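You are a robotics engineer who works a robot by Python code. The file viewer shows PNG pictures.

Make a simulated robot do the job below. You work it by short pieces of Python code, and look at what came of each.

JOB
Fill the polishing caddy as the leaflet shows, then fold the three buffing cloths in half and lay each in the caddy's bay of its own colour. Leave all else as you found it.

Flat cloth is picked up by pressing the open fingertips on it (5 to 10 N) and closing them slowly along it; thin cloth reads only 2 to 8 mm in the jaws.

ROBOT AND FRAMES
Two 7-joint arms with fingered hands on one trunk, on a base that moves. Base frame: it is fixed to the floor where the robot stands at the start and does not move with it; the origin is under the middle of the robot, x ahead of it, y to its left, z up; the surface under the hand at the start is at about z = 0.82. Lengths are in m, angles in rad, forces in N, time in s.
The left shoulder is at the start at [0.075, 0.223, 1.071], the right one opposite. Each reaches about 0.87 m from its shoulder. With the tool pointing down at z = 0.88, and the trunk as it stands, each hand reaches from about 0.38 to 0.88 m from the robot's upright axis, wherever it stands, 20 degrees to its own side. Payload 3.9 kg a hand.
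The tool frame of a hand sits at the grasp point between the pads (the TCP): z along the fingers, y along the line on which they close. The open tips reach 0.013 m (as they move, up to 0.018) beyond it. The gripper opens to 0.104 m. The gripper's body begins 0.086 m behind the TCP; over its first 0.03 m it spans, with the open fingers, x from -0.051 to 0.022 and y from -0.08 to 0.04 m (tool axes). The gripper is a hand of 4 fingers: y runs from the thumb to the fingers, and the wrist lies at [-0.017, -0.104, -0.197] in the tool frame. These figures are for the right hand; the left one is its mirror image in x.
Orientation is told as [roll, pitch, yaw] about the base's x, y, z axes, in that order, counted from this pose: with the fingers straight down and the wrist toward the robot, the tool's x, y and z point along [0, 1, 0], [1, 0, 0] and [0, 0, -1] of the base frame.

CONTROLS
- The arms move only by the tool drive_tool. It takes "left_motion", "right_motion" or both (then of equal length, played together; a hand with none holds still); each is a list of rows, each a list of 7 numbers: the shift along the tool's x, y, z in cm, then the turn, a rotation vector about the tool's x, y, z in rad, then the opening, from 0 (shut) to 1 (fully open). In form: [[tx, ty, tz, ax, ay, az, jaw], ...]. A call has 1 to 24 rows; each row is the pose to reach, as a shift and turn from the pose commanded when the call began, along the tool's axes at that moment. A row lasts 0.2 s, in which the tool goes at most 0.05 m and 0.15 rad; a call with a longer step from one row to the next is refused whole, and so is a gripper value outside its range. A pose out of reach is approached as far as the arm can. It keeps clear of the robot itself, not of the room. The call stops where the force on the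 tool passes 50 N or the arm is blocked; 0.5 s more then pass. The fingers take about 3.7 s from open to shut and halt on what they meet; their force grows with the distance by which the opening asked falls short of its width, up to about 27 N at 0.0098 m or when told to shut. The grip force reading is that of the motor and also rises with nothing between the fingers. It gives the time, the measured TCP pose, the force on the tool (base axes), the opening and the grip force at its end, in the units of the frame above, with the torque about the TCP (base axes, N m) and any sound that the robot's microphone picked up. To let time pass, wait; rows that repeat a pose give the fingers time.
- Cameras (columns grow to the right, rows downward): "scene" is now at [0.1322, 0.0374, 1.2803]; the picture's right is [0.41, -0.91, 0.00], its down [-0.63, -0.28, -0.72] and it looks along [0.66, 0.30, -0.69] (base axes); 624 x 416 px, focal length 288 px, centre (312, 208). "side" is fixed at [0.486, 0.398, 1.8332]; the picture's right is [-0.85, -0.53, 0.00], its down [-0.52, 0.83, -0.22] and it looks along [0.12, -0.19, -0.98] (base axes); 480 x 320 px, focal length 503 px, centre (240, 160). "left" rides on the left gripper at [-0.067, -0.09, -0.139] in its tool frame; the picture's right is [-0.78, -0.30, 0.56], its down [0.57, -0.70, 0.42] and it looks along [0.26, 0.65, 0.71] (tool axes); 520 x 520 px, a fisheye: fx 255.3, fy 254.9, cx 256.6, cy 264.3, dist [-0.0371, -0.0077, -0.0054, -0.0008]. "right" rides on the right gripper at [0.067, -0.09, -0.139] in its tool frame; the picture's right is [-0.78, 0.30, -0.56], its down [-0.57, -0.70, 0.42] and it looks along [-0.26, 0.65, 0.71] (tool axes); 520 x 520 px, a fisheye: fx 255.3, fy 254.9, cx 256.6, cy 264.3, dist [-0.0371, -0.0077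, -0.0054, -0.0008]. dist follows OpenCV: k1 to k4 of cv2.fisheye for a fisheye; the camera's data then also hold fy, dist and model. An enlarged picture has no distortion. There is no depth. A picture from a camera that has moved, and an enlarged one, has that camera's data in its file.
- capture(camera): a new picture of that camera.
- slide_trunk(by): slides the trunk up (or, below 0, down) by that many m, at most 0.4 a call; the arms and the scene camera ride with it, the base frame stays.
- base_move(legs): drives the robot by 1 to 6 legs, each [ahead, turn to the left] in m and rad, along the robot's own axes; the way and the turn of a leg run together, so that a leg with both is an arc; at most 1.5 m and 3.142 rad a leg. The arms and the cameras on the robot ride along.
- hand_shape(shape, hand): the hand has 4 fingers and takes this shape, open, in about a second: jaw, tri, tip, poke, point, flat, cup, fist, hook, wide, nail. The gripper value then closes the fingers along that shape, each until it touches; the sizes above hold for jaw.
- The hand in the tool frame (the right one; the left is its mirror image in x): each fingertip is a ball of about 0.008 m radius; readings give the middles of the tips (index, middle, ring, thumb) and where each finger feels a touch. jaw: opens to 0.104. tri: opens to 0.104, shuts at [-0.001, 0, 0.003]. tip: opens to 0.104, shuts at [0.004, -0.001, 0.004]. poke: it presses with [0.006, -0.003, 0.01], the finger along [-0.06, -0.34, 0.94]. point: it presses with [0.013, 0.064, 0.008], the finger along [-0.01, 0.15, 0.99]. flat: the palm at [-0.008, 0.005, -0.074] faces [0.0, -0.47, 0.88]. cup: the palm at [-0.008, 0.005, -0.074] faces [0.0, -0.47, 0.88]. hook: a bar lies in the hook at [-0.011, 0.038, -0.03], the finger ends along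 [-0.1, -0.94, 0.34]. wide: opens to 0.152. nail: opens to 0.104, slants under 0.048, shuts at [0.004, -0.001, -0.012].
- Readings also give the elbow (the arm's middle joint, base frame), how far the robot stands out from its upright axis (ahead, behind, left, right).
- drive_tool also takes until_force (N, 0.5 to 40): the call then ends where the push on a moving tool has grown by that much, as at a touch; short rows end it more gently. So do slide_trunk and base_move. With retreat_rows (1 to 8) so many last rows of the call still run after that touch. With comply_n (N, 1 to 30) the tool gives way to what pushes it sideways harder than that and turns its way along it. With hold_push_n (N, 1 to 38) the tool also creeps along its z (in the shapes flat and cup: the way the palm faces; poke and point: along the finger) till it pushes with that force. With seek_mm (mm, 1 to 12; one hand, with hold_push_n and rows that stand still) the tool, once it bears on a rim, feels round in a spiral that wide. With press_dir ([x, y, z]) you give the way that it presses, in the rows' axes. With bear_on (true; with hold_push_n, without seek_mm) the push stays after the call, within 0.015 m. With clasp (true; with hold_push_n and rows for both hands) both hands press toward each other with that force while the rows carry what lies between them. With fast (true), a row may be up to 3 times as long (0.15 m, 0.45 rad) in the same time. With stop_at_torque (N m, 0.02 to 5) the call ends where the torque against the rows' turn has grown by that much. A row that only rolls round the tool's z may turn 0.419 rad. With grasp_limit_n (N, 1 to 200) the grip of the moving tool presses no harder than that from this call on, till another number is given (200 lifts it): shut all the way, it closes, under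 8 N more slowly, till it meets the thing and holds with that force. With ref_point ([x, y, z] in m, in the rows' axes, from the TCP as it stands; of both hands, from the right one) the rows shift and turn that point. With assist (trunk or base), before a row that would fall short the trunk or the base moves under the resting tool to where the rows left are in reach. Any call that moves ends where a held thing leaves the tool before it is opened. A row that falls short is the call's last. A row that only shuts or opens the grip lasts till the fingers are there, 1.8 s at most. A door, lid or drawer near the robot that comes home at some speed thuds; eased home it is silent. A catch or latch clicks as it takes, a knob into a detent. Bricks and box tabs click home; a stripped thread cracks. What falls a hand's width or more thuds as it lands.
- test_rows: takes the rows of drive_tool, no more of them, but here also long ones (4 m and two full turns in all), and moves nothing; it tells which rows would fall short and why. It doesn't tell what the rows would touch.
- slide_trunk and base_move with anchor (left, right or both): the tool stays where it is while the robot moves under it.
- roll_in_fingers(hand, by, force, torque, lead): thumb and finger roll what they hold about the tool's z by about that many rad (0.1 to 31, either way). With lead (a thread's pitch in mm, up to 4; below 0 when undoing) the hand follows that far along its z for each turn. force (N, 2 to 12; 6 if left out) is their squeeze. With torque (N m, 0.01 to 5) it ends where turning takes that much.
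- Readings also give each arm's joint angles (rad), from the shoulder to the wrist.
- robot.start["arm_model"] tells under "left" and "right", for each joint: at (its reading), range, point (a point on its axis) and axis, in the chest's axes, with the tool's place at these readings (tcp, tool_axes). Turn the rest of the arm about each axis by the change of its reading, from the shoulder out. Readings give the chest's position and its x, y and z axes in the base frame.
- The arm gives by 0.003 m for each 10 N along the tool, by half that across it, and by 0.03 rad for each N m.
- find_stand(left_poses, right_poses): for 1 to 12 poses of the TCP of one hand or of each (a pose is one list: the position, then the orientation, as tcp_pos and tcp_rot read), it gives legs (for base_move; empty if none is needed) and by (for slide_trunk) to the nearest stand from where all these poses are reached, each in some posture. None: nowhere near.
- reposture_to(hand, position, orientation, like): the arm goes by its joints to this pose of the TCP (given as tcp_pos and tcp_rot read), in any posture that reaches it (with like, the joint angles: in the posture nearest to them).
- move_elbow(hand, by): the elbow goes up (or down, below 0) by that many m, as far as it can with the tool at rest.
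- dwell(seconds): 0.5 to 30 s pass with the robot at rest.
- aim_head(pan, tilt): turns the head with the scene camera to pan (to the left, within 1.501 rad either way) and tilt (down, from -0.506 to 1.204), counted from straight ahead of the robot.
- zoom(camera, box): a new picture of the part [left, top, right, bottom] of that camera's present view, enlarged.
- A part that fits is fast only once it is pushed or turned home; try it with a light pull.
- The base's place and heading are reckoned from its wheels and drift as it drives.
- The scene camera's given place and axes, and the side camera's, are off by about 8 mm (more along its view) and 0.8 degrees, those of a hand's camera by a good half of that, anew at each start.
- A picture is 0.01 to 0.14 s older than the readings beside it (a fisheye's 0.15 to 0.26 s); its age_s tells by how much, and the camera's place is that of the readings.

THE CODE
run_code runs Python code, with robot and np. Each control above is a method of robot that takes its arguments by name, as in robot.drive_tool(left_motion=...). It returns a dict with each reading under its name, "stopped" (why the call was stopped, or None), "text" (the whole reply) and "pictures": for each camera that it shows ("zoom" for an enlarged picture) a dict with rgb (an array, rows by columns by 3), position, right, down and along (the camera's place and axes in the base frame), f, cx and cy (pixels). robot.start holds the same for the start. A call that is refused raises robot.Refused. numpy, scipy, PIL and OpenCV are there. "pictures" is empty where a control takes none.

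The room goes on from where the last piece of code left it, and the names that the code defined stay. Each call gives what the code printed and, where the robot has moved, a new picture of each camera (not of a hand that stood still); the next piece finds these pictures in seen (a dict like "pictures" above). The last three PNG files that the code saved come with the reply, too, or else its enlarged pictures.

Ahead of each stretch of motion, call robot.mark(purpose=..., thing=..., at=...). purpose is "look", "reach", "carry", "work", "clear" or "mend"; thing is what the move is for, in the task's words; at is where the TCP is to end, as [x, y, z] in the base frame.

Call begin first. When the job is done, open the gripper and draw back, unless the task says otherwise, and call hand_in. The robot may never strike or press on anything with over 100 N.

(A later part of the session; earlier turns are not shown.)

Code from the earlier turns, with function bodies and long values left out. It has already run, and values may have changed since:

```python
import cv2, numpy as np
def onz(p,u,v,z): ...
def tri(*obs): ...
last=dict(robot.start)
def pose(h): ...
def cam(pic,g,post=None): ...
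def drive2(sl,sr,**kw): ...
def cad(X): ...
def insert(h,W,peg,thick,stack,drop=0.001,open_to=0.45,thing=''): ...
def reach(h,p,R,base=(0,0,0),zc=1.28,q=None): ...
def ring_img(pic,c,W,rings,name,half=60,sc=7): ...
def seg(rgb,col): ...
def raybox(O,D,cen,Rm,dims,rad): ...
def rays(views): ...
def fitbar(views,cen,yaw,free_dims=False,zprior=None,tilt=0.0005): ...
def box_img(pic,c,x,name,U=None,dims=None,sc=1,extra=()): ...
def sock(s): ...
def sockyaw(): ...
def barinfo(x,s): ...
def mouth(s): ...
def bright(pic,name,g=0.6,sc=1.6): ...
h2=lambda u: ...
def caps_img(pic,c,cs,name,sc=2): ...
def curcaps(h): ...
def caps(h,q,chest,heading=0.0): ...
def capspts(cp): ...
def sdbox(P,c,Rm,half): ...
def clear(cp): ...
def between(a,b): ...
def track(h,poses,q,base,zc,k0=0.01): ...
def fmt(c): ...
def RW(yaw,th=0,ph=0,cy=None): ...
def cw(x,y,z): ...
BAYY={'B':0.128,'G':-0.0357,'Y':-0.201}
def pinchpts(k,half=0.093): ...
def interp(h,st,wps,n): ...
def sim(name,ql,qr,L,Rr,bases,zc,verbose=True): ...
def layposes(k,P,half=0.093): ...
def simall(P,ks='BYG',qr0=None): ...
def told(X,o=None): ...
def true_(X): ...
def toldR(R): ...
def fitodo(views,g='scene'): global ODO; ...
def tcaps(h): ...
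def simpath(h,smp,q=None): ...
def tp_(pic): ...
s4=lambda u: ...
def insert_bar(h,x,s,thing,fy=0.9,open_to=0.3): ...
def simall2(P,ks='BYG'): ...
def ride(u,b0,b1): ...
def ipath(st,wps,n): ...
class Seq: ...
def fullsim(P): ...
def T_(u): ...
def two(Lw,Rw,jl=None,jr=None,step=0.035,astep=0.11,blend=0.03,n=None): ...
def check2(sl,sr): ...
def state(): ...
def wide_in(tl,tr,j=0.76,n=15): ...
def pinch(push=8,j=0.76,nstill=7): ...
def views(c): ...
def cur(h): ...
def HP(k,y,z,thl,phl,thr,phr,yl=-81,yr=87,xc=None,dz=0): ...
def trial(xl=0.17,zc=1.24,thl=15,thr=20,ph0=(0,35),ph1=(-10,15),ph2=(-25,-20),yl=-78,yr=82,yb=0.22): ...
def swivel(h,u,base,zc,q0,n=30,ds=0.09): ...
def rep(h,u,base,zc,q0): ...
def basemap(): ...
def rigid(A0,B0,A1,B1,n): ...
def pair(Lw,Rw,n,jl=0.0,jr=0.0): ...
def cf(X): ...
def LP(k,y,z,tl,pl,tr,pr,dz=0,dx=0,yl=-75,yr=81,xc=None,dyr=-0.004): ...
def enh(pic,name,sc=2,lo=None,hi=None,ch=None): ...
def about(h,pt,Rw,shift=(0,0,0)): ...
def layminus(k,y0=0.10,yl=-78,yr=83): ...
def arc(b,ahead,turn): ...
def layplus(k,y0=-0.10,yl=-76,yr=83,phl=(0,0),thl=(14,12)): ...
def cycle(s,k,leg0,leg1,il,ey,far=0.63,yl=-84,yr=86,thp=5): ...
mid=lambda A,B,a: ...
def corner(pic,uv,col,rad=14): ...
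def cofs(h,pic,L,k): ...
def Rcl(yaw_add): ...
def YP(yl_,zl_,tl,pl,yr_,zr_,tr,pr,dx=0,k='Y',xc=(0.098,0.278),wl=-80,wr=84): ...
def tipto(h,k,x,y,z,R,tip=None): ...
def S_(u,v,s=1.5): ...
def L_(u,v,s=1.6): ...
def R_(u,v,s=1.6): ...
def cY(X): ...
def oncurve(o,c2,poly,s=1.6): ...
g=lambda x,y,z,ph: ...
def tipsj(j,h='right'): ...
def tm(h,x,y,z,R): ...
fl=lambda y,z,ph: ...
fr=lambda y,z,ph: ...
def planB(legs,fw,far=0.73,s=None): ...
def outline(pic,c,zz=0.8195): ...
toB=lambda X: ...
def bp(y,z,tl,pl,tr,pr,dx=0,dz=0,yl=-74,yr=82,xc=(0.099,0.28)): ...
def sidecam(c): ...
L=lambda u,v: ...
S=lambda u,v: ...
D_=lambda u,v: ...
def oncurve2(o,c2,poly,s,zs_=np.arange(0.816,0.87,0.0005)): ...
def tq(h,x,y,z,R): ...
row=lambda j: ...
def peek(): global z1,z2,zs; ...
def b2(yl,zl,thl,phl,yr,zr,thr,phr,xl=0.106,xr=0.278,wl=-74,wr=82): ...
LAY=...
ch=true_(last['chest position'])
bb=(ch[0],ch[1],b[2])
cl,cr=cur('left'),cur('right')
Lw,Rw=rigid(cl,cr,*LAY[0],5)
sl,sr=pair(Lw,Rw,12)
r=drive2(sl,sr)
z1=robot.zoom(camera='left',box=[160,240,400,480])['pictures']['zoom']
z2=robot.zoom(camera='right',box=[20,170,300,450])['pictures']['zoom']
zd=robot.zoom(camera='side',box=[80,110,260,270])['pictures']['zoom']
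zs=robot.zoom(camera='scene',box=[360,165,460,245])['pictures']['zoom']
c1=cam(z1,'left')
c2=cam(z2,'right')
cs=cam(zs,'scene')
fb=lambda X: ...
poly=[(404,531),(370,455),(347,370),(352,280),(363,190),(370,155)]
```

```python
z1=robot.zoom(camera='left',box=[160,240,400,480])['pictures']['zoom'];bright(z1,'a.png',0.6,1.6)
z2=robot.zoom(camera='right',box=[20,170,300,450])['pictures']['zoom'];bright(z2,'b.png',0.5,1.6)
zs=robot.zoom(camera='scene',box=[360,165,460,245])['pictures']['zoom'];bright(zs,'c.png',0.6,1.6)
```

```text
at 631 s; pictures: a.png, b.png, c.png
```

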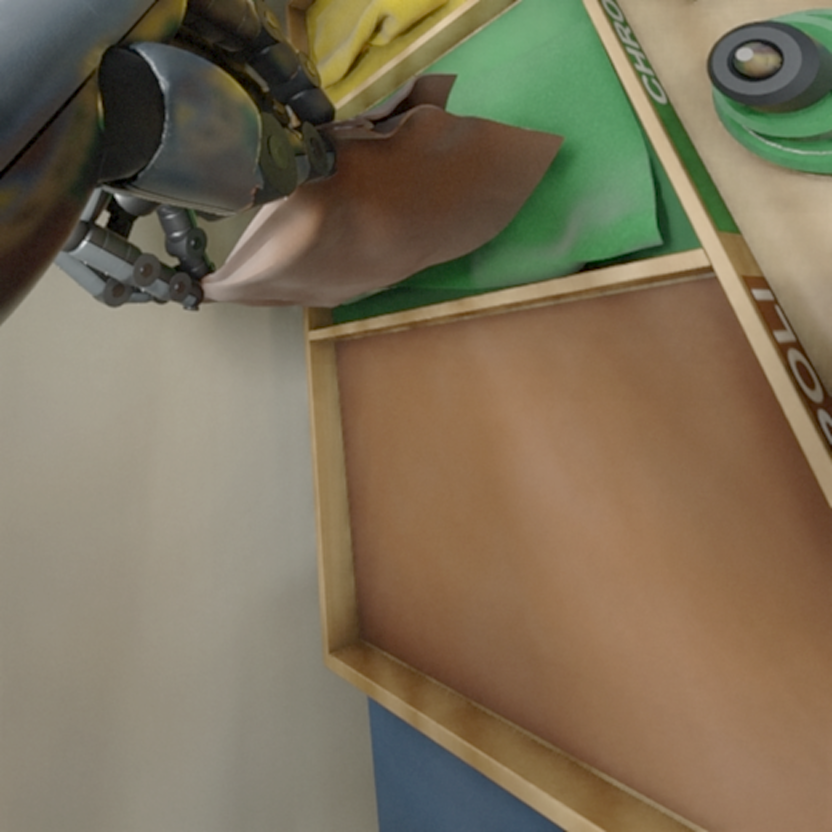

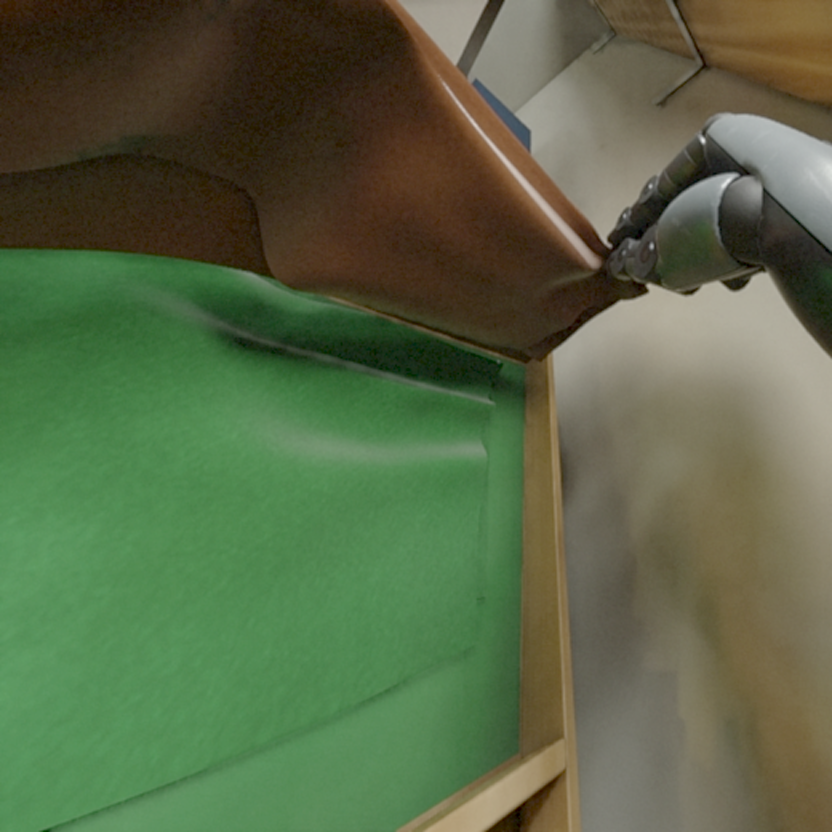

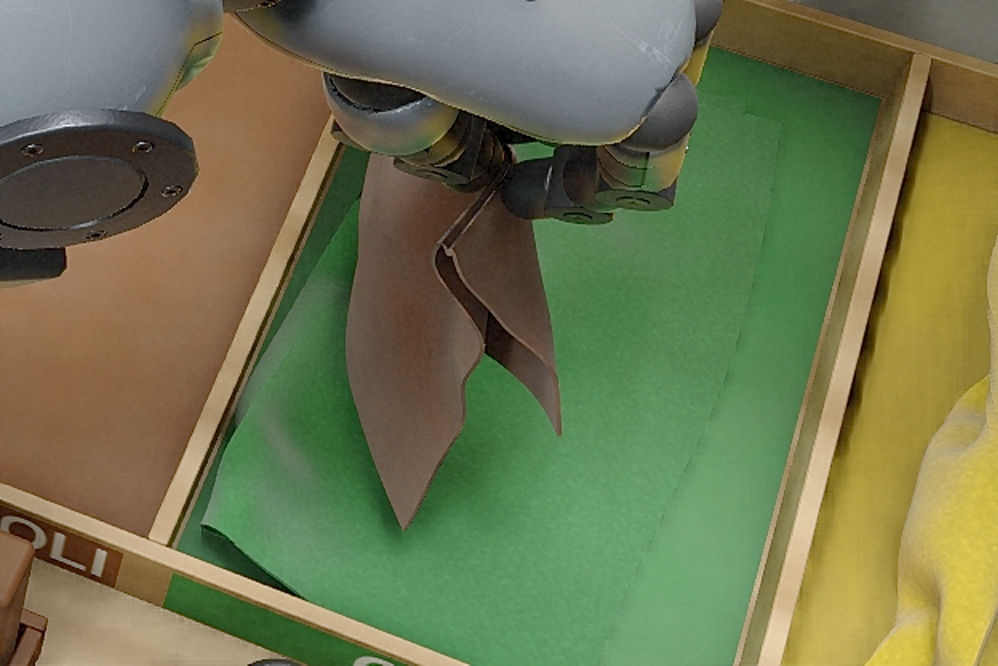

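```python
c1=cam(z1,'left');c2=cam(z2,'right');cs=cam(zs,'scene')
for nm,a,b in (('NL',(563,138),(404,531)),('NR',(457,74),(560,435))):
    X,res=tri((c1,a[0]/1.6,a[1]/1.6),(cs,b[0]/1.6,b[1]/1.6));print(nm,fb(X),res)
for uv in ((530,195),(490,238),(440,265),(400,283)):
    X,e=oncurve2((c1,uv[0]/1.6,uv[1]/1.6),cs,poly,1.6,np.arange(0.84,0.93,0.0005));print(uv,fb(told(X)),e)
X,res=tri((c1,328/1.6,307/1.6),(c2,538/1.6,360/1.6));print('far',fb(X),res)
```

```text
NL [ 0.0864 -0.1439  0.8506] [0.0003 0.0003]
NR [ 0.094  -0.1704  0.9075] [0. 0.]
(530, 195) [ 0.1127 -0.1235  0.8525] 0.1
(490, 238) [ 0.1428 -0.1095  0.8535] 0.1
(440, 265) [ 0.1707 -0.101   0.8655] 0.1
(400, 283) [ 0.1942 -0.0955  0.8755] 0.1
far [ 0.3166 -0.0979  0.8489] [0.0041 0.0041]
at 631 s; pictures: none, as the robot has not moved
```

```python
LAY=[b2(-0.085,0.977,25,1,-0.085,0.952,21,28,0.105,0.277),
     b2(-0.045,0.968,24,8,-0.055,0.942,20,25,0.105,0.277),
     b2(-0.010,0.948,22,14,-0.028,0.928,19,21,0.105,0.277),
     b2(0.018,0.920,20,19,-0.003,0.905,18,17,0.105,0.277),
     b2(0.037,0.888,19,23,0.016,0.880,17,13,0.105,0.277),
     b2(0.046,0.865,18,25,0.028,0.862,16,11,0.105,0.277),
     b2(0.050,0.852,18,26,0.033,0.851,15,10,0.105,0.277)]
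print([round(float(np.linalg.norm(a[0]-b[0])),4) for a,b in LAY])
ql,qr=np.array(last['left_joint angles']),np.array(last['right_joint angles']);prev=(cur('left'),cur('right'))
for i in range(len(LAY)):
    A,B=rigid(*prev,*LAY[i],3);prev=LAY[i]
    ql,qr=sim('lay%d'%i,ql,qr,A,B,[bb]*3,ch[2])
sl,sr=pair([u[0] for u in LAY[:5]],[u[1] for u in LAY[:5]],18)
ok=check2(sl,sr)
```

```text
[0.1738, 0.1742, 0.1741, 0.1739, 0.1735, 0.173, 0.1728]
lay0     err 0.000 0.000 marg 0.53 0.88 Lshelf 0.025(j6) Rshelf 0.039(j6)
lay1     err 0.000 0.000 marg 0.53 0.90 Lshelf 0.024(j6) Rshelf 0.048(j6)
lay2     err 0.000 0.000 marg 0.54 0.96 Lshelf 0.024(j6) Rshelf 0.055(j6)
lay3     err 0.000 0.000 marg 0.57 1.00 Lshelf 0.027(j6) Lleaf 0.041(thumb) Rwalls 0.054(thumb)
lay4     err 0.000 0.000 marg 0.63 0.92 Lshelf 0.042(j6) Lleaf 0.025(thumb) Lrow 0.055(thumb) Lwalls 0.035(fing) Rwalls 0.032(thumb) LR 0.057(palm2/cam)
lay5     err 0.000 0.000 marg 0.68 0.86 Lleaf 0.020(thumb) Lrow 0.044(palm1) Lwalls 0.011(fing) Rwalls 0.016(thumb) LR 0.052(palm2/cam)
lay6     err 0.000 0.000 marg 0.73 0.83 Lleaf 0.019(thumb) Lrow 0.039(palm1) Lwalls -0.003(fing) Rwalls 0.006(thumb) LR 0.052(palm2/cam)
model    err 0.000 0.000 marg 0.53 0.87 Lshelf 0.024(j6) Lleaf 0.025(thumb) Lrow 0.055(thumb) Lwalls 0.035(fing) Rshelf 0.037(j6) Rwalls 0.032(thumb) LR 0.057(palm2/cam)
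      [ 0.93  0.75 -1.22  1.84  0.91 -0.99 -0.51] [ 0.77  0.52 -0.77  1.27  1.14 -0.64 -0.62]
18 every row is in reach
at 631 s; pictures: scene, side
```

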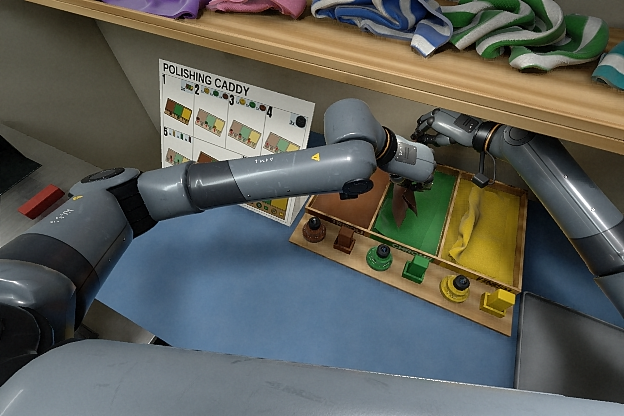

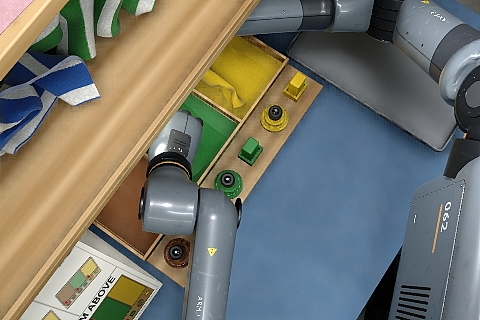

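```python
robot.mark(purpose='carry',thing='folded brown buffing cloth: lay it in the brown bay',at=told(LAY[-1][0][0]).tolist())
r=drive2(sl,sr)
print(r['left_fingertips'],r['right_fingertips']);state()
def peekb():
    global z1,z2,zs
    z1=robot.zoom(camera='left',box=[120,130,400,410])['pictures']['zoom'];bright(z1,'a.png',0.6,1.6)
    z2=robot.zoom(camera='right',box=[20,170,320,470])['pictures']['zoom'];bright(z2,'b.png',0.5,1.6)
    zs=robot.zoom(camera='scene',box=[295,130,435,240])['pictures']['zoom'];bright(zs,'c.png',0.6,1.6)
peekb()
```

```text
t 635.1 stopped: None
  left pos [0.7225, 0.4181, 0.8875] rot [0.431, 0.298, -1.353] F [0.1, -0.2, 0.3] T [0.01, -0.05, -0.04] gap 0.0004 gf 27.0
  right pos [0.8936, 0.3865, 0.8801] rot [-0.262, -0.262, 1.37] F [-0.5, 0.9, 0.5] T [-0.1, 0.02, -0.02] gap 0.0 gf 27.0
[[-0.0078, 0.015, 0.0029], [0.0106, 0.0051, 0.0033], [0.0298, -0.0044, -0.0638], [-0.0007, -0.0001, 0.0021]] [[0.007, 0.0084, 0.0052], [-0.0116, -0.0002, 0.0025], [-0.0305, -0.0051, -0.0656], [0.0005, -0.006, 0.0045]]
L [0.927, 0.738, -1.218, 1.845, 0.908, -0.993, -0.515] shelf 0.057(j6) leaf 0.028(thumb) row 0.055(thumb) walls 0.036(fing) 
R [0.766, 0.536, -0.78, 1.285, 1.134, -0.628, -0.602] walls 0.033(thumb) (np.float64(0.057), 'palm2', 'cam') [0.1861, 0.2446, 1.2435]
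at 635 s; pictures: scene, right, left, side, a.png, b.png, c.png
```

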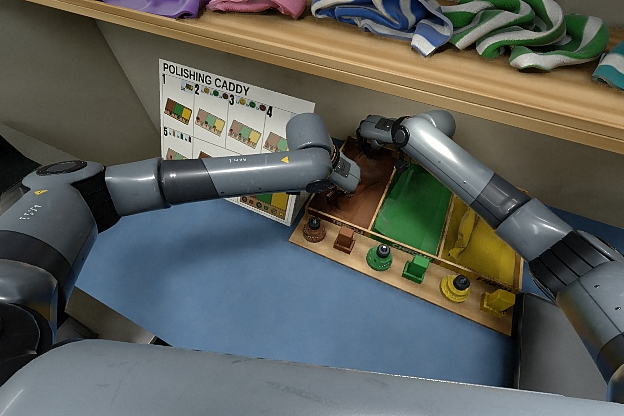

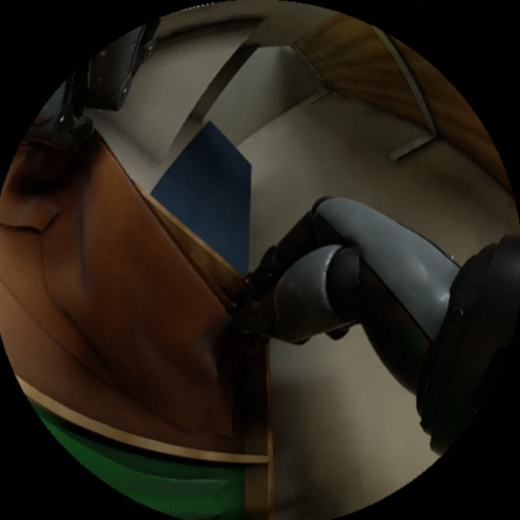

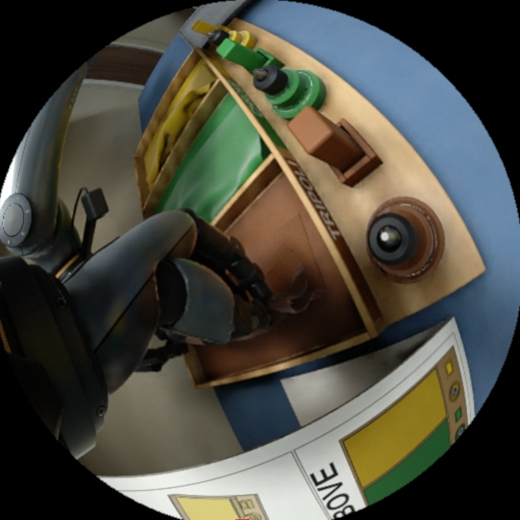

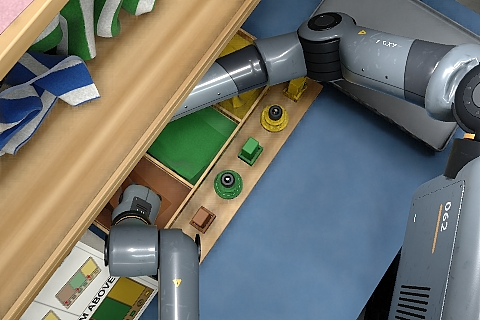

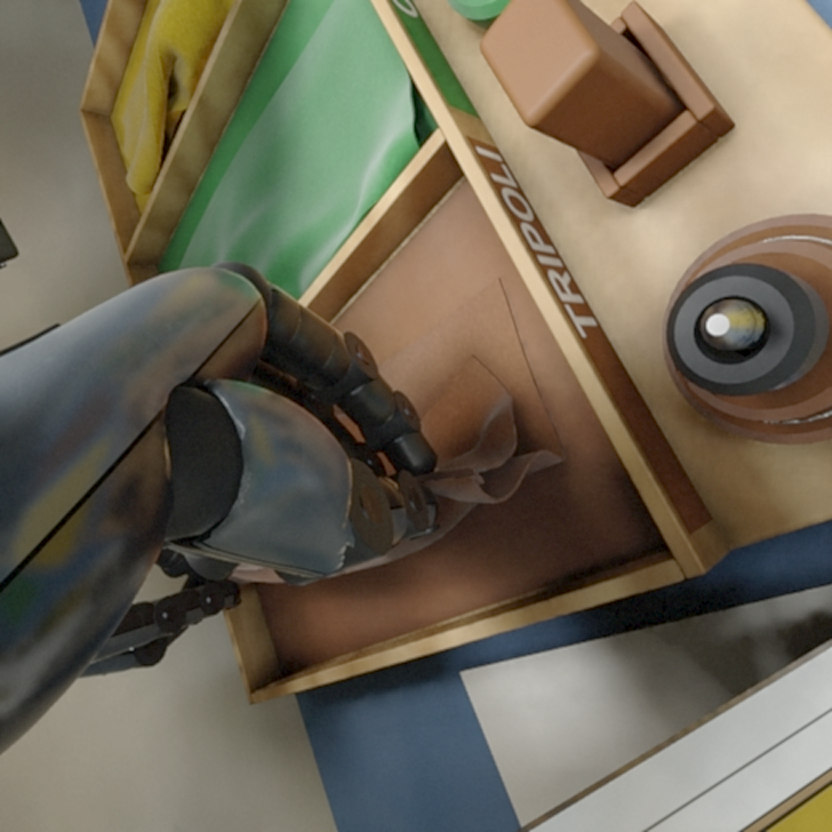

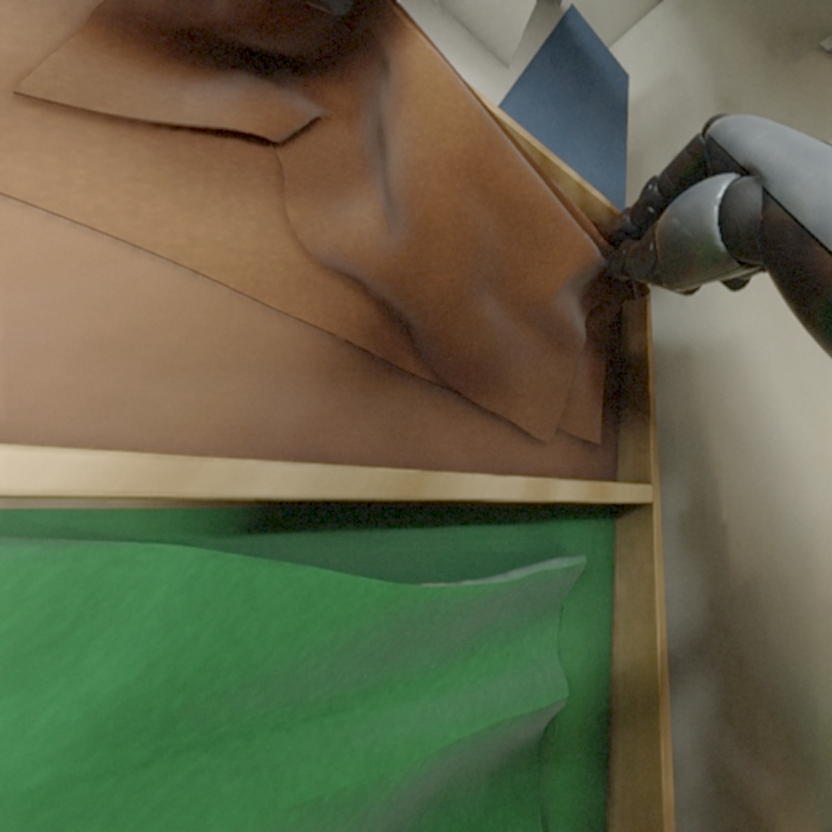

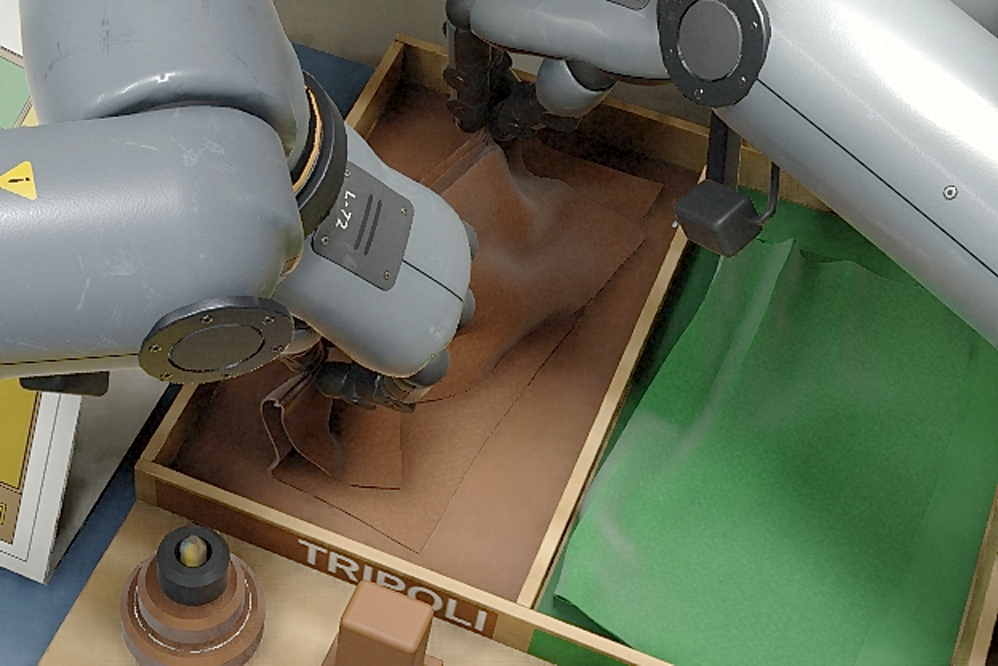

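```python
cs=cam(zs,'scene');c2=cam(z2,'right');c1=cam(z1,'left')
for nm,p,zz in (('low NL',(420,552),0.833),('low mid',(500,420),0.833),('low FL',(662,185),0.833),('low near edge',(272,472),0.833),('top NR',(400,488),0.838),('top FR',(645,240),0.838),('top mid',(495,365),0.84),('far edge',(540,148),0.833)):
    print(nm,fb(onz(cs,p[0]/1.6,p[1]/1.6,zz)))
for nm,p,zz in (('low FL',(600,443),0.833),('top FR',(545,441),0.838),('top NR',(15,92),0.838),('top kink',(277,146),0.838),('top mid',(300,250),0.838)):
    print(nm,fb(onz(c2,p[0]/1.6,p[1]/1.6,zz)))
print(fb(pose('left')[0]),fb(pose('right')[0]))
```

```text
low NL [ 0.0691 -0.0332  0.833 ]
low mid [ 0.1476 -0.0397  0.833 ]
low FL [ 0.3143 -0.0615  0.833 ]
low near edge [0.0797 0.0387 0.833 ]
top NR [ 0.0921 -0.0146  0.838 ]
top FR [ 0.2715 -0.0653  0.838 ]
top mid [ 0.1699 -0.0282  0.84  ]
far edge [ 0.313  -0.0003  0.833 ]
low FL [ 0.3137 -0.0624  0.833 ]
top FR [ 0.2728 -0.0659  0.838 ]
top NR [ 0.0956 -0.0176  0.838 ]
top kink [0.1319 0.0019 0.838 ]
top mid [ 0.1585 -0.0279  0.838 ]
[0.1044 0.0371 0.8875] [0.2771 0.0155 0.8801]
at 635 s; pictures: none, as the robot has not moved
```

```python
END=[b2(0.047,0.868,18,25,0.028,0.864,16,11,0.103,0.281),b2(0.052,0.853,18,27,0.037,0.851,15,10,0.101,0.284)]
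sl,sr=pair([u[0] for u in END],[u[1] for u in END],7)
if check2(sl,sr):
    r=drive2(sl,sr,until_force=4)
    print(r['left_fingertips'],r['right_fingertips']);state()
    peekb()
```

```text
model    err 0.000 0.000 marg 0.67 0.81 Lleaf 0.016(thumb) Lrow 0.035(palm1) Lwalls -0.002(fing) Rwalls 0.006(thumb) LR 0.056(palm2/cam)
      [ 0.9   0.72 -1.27  1.78  0.84 -0.99 -0.51] [ 0.87  0.41 -0.82  1.05  1.21 -0.63 -0.71]
7 every row is in reach
t 637.4 stopped: None
  left pos [0.7207, 0.4327, 0.8537] rot [0.429, 0.367, -1.349] F [3.4, -1.0, 0.6] T [0.02, -0.08, -0.06] gap 0.0004 gf 27.0
  right pos [0.9005, 0.409, 0.851] rot [-0.232, -0.213, 1.376] F [-4.0, 1.2, 0.7] T [-0.1, 0.04, -0.04] gap 0.0 gf 27.0
[[-0.0078, 0.015, 0.0029], [0.0106, 0.0051, 0.0033], [0.0298, -0.0044, -0.0638], [-0.0007, -0.0001, 0.0021]] [[0.007, 0.0084, 0.0052], [-0.0116, -0.0002, 0.0025], [-0.0305, -0.0051, -0.0656], [0.0005, -0.006, 0.0045]]
L [0.909, 0.709, -1.269, 1.777, 0.85, -0.988, -0.525] leaf 0.020(thumb) row 0.037(palm1) walls -0.001(fing) 
R [0.86, 0.415, -0.817, 1.054, 1.213, -0.634, -0.705] walls 0.006(thumb) (np.float64(0.054), 'palm2', 'cam') [0.186, 0.2445, 1.2435]
at 637 s; pictures: scene, right, left, side, a.png, b.png, c.png
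```

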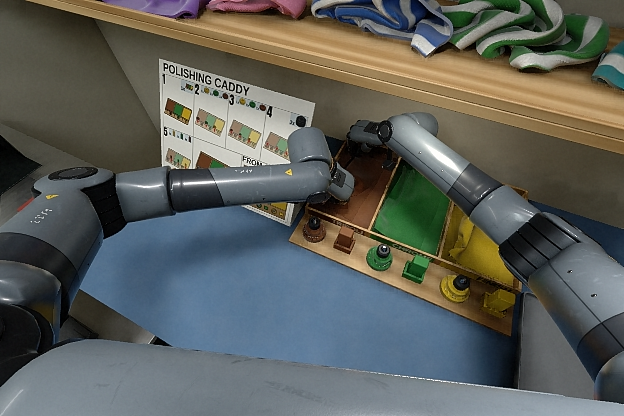

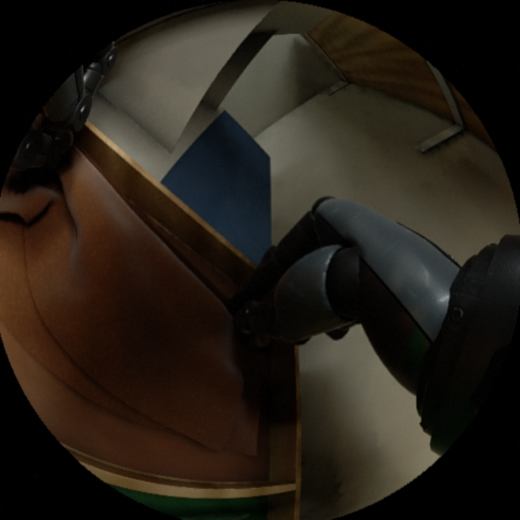

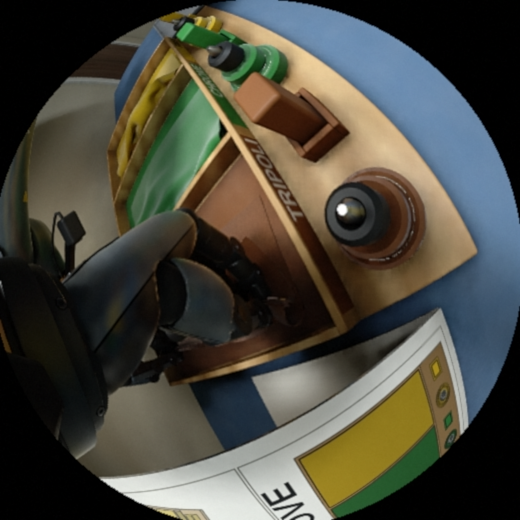

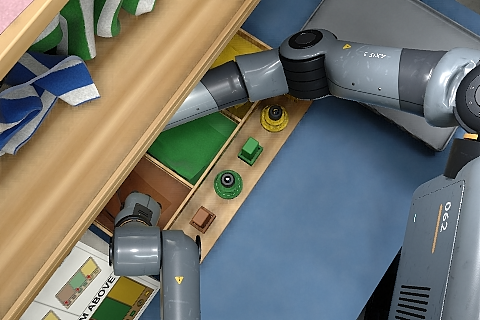

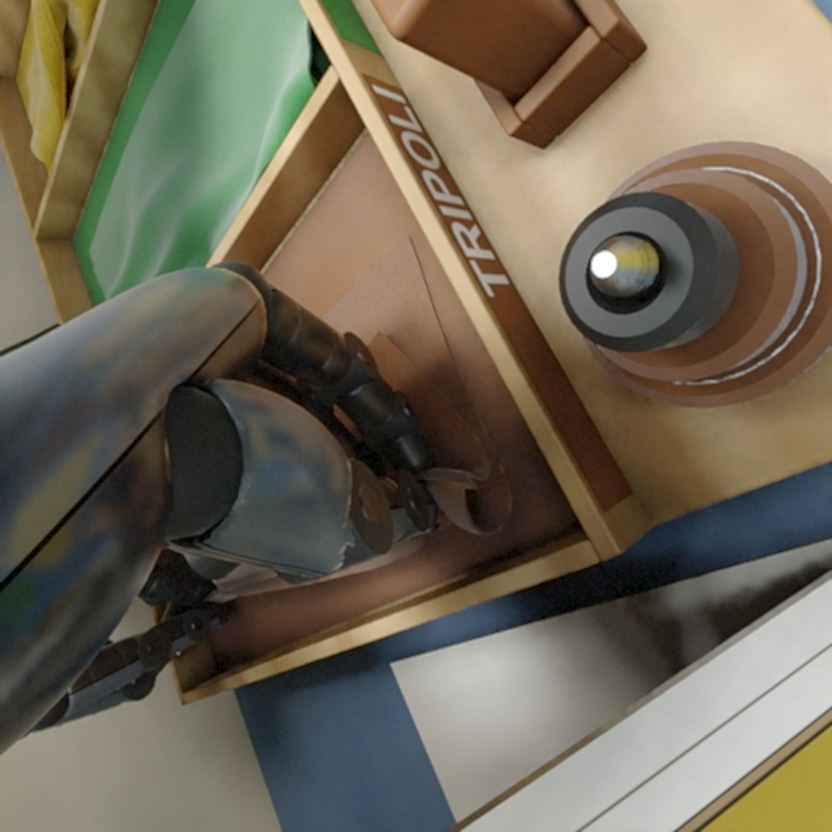

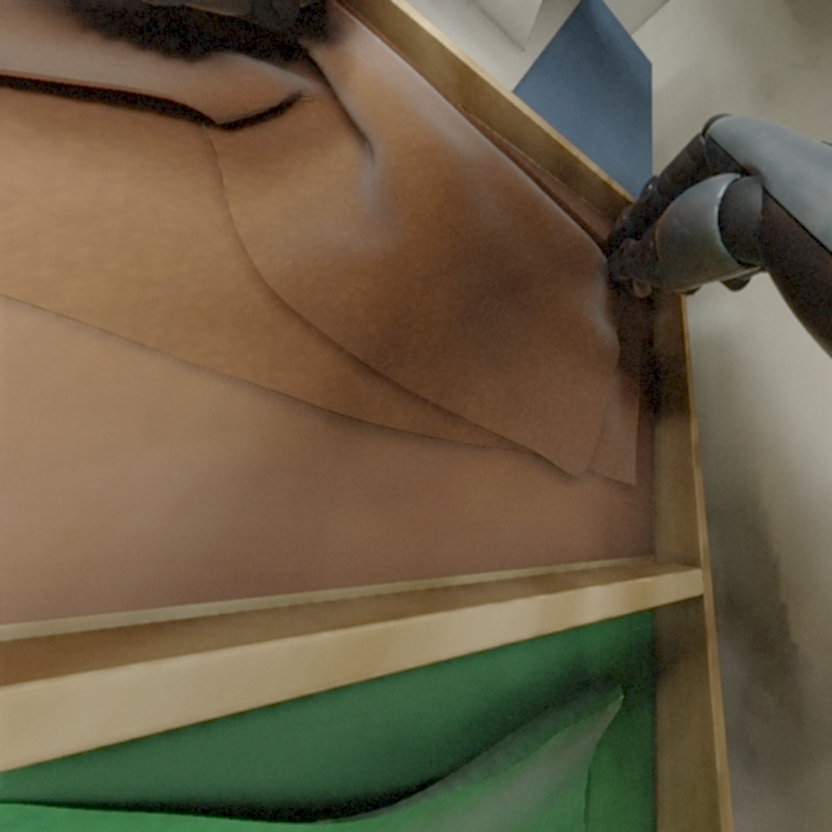

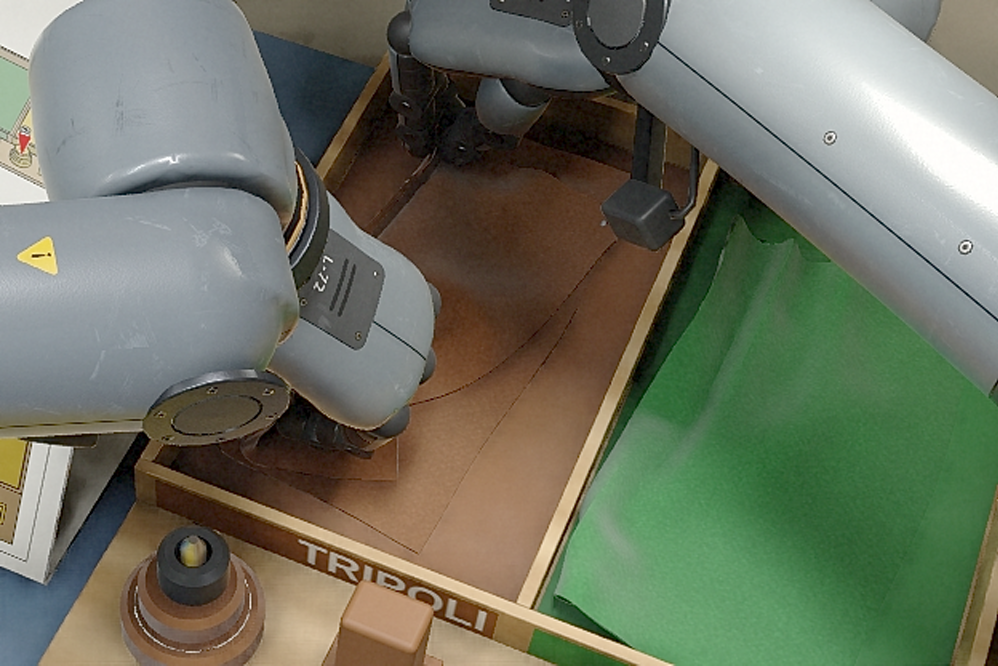

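```python
A=b2(0.046,0.856,18,27,0.037,0.852,15,10,0.103,0.282)
B=b2(0.040,0.872,19,26,0.034,0.870,16,12,0.102,0.280)
C_=b2(0.022,0.900,20,22,0.020,0.900,17,15,0.098,0.278)
s1=pair([A[0]],[A[1]],2,0.1,0.1)
robot.mark(purpose='clear',thing='brown buffing cloth: let go',at=told(C_[0][0]).tolist())
sl=s1[0]+[(s1[0][-1][0],s1[0][-1][1],0.27)];sr=s1[1]+[(s1[1][-1][0],s1[1][-1][1],0.27)]
drive2(sl,sr)
sl,sr=pair([B[0],C_[0]],[B[1],C_[1]],6,0.27,0.27)
if check2(sl,sr):
    r=drive2(sl,sr);state();peekb()
```

```text
t 639.1 stopped: None
  left pos [0.7207, 0.4277, 0.8558] rot [0.426, 0.375, -1.34] F [-0.2, 0.0, 0.3] T [0.0, -0.01, -0.03] gap 0.0295 gf 0.0
  right pos [0.9015, 0.407, 0.8521] rot [-0.237, -0.206, 1.377] F [-0.1, 0.6, 0.6] T [-0.12, -0.02, -0.04] gap 0.0306 gf 0.1
model    err 0.000 0.000 marg 0.61 0.83 Lshelf 0.053(j6) Lleaf 0.022(thumb) Lrow 0.039(palm1) Lwalls 0.005(fing) Rwalls 0.011(thumb) LR 0.048(palm2/cam)
      [ 0.92  0.75 -1.2   1.9   0.89 -1.01 -0.48] [ 0.77  0.54 -0.76  1.31  1.16 -0.63 -0.61]
6 every row is in reach
t 640.6 stopped: None
  left pos [0.7147, 0.404, 0.9004] rot [0.445, 0.277, -1.356] F [-0.6, -0.2, 0.2] T [0.03, -0.06, -0.01] gap 0.0295 gf 0.1
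  right pos [0.8946, 0.3906, 0.8998] rot [-0.258, -0.298, 1.374] F [-0.2, 0.6, 0.3] T [-0.08, -0.03, -0.05] gap 0.0302 gf 0.0
L [0.918, 0.742, -1.204, 1.901, 0.876, -1.007, -0.478] shelf 0.052(j6) leaf 0.042(thumb) row 0.056(thumb) walls 0.050(fing) 
R [0.766, 0.55, -0.752, 1.319, 1.155, -0.637, -0.604] walls 0.051(thumb) (np.float64(0.052), 'palm2', 'cam') [0.1859, 0.2446, 1.2435]
at 641 s; pictures: scene, right, left, side, a.png, b.png, c.png
```

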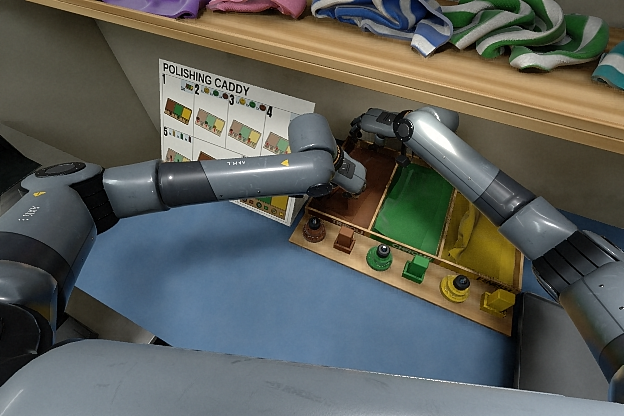

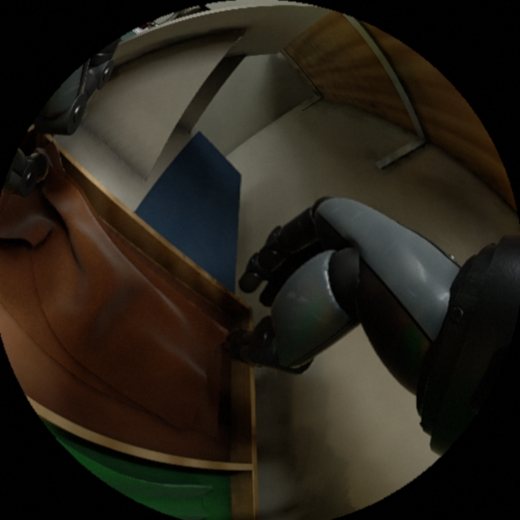

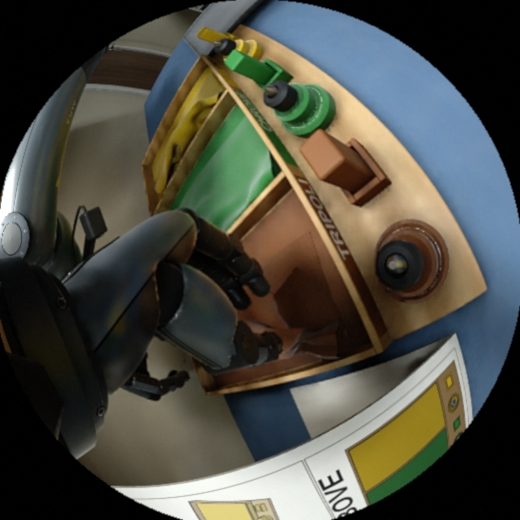

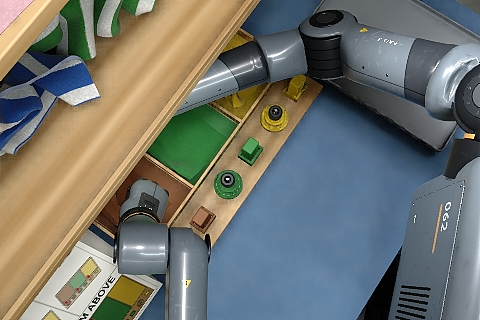

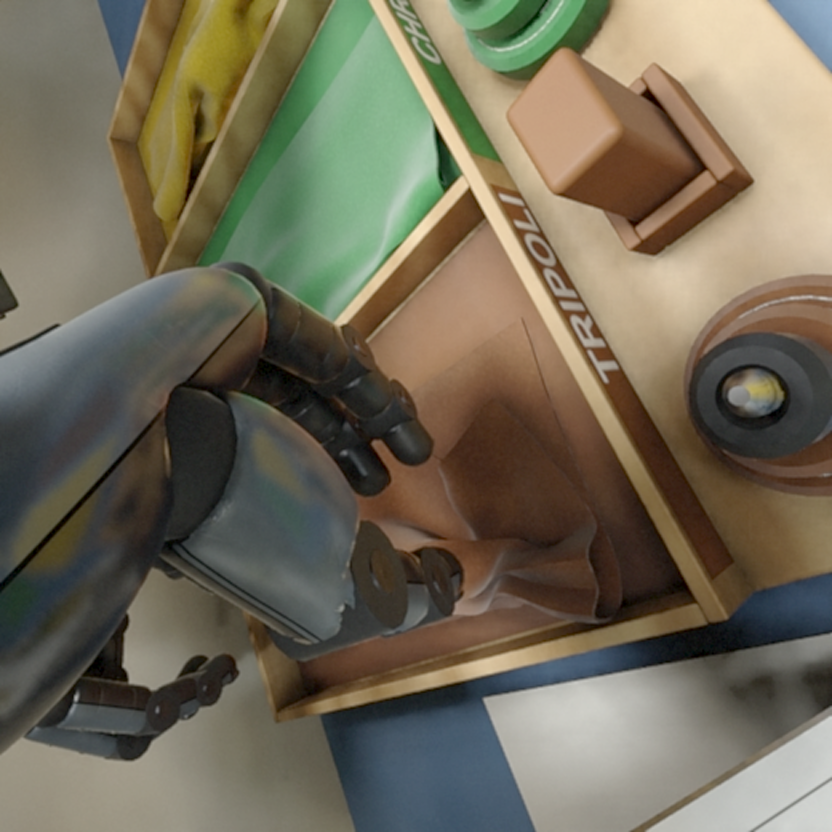

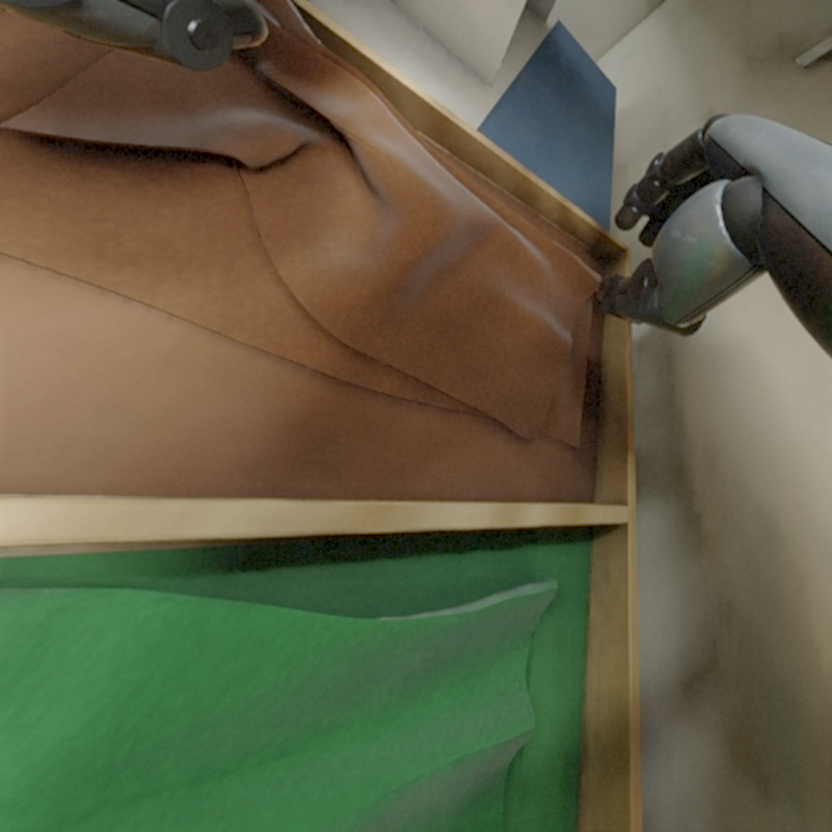

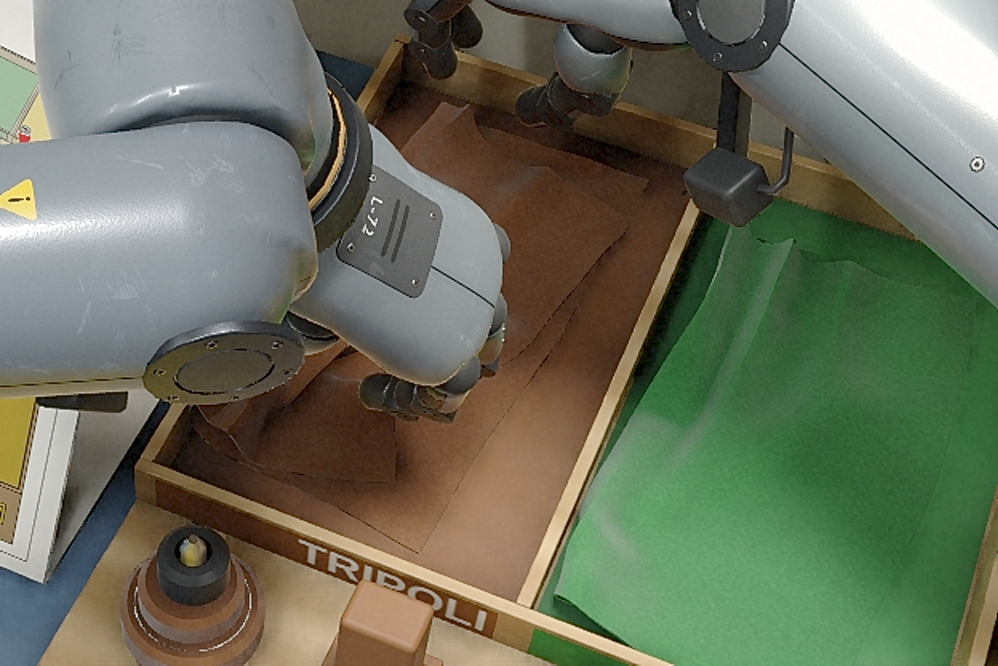

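```python
cs=cam(zs,'scene');c2=cam(z2,'right');c1=cam(z1,'left')
for nm,obs_ in (('low NL',[(cs,418,552),(c1,523,318)]),('top NR',[(cs,395,482),(c1,490,400),(c2,2,127)]),('low FL',[(cs,648,180),(c2,579,447)]),('top FR',[(cs,626,228),(c2,530,439)]),('kink',[(c1,440,462),(c2,240,168)]),('roll near',[(cs,197,408),(c1,600,620)]),('roll far',[(cs,470,104),(c2,600,280)])):
    X,res=tri(*[(c,u/1.6,v/1.6) for c,u,v in obs_]);print(nm,fb(X),res)
for p in ((262,240),(300,305),(350,348),(440,392)): print('top hem',fb(onz(c2,p[0]/1.6,p[1]/1.6,0.837)))
for p in ((0,255),(200,322),(380,390),(480,415)): print('low hem',fb(onz(c2,p[0]/1.6,p[1]/1.6,0.833)))
for p in ((550,405),(570,360),(572,335)): print('top far edge',fb(onz(c2,p[0]/1.6,p[1]/1.6,0.839)))
for p in ((540,450),(575,490),(595,520)): print('top near edge',fb(onz(c1,p[0]/1.6,p[1]/1.6,0.839)))
za=robot.zoom(camera='left',box=[240,220,370,350])['pictures']['zoom'];enh(za,'a.png',sc=1.6)
zb=robot.zoom(camera='right',box=[130,300,270,450])['pictures']['zoom'];enh(zb,'b.png',sc=1.6)
zc_=robot.zoom(camera='right',box=[0,170,150,340])['pictures']['zoom'];enh(zc_,'c.png',sc=1.6)
```

```text
low NL [ 0.0657 -0.033   0.8375] [0.0001 0.0001]
top NR [ 0.0943 -0.0124  0.8391] [0.0012 0.0012 0.0007]
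low FL [ 0.3372 -0.0521  0.8111] [0. 0.]
top FR [ 0.2914 -0.0536  0.8209] [0.0005 0.0005]
kink [ 0.1296 -0.0002  0.846 ] [0.0004 0.0004]
roll near [0.0855 0.077  0.8503] [0.0005 0.0005]
roll far [0.3029 0.0356 0.8547] [0.0011 0.0011]
top hem [ 0.1486 -0.0153  0.837 ]
top hem [ 0.1703 -0.0312  0.837 ]
top hem [ 0.1912 -0.0398  0.837 ]
top hem [ 0.229  -0.0468  0.837 ]
low hem [ 0.1162 -0.0385  0.833 ]
low hem [ 0.1537 -0.042   0.833 ]
low hem [ 0.2086 -0.0493  0.833 ]
low hem [ 0.2521 -0.0508  0.833 ]
top far edge [ 0.2865 -0.0422  0.839 ]
top far edge [ 0.2963 -0.0174  0.839 ]
top far edge [ 0.2952 -0.0026  0.839 ]
top near edge [0.0847 0.0154 0.839 ]
top near edge [0.0788 0.0345 0.839 ]
top near edge [0.077  0.0468 0.839 ]
at 641 s; pictures: a.png, b.png, c.png
```

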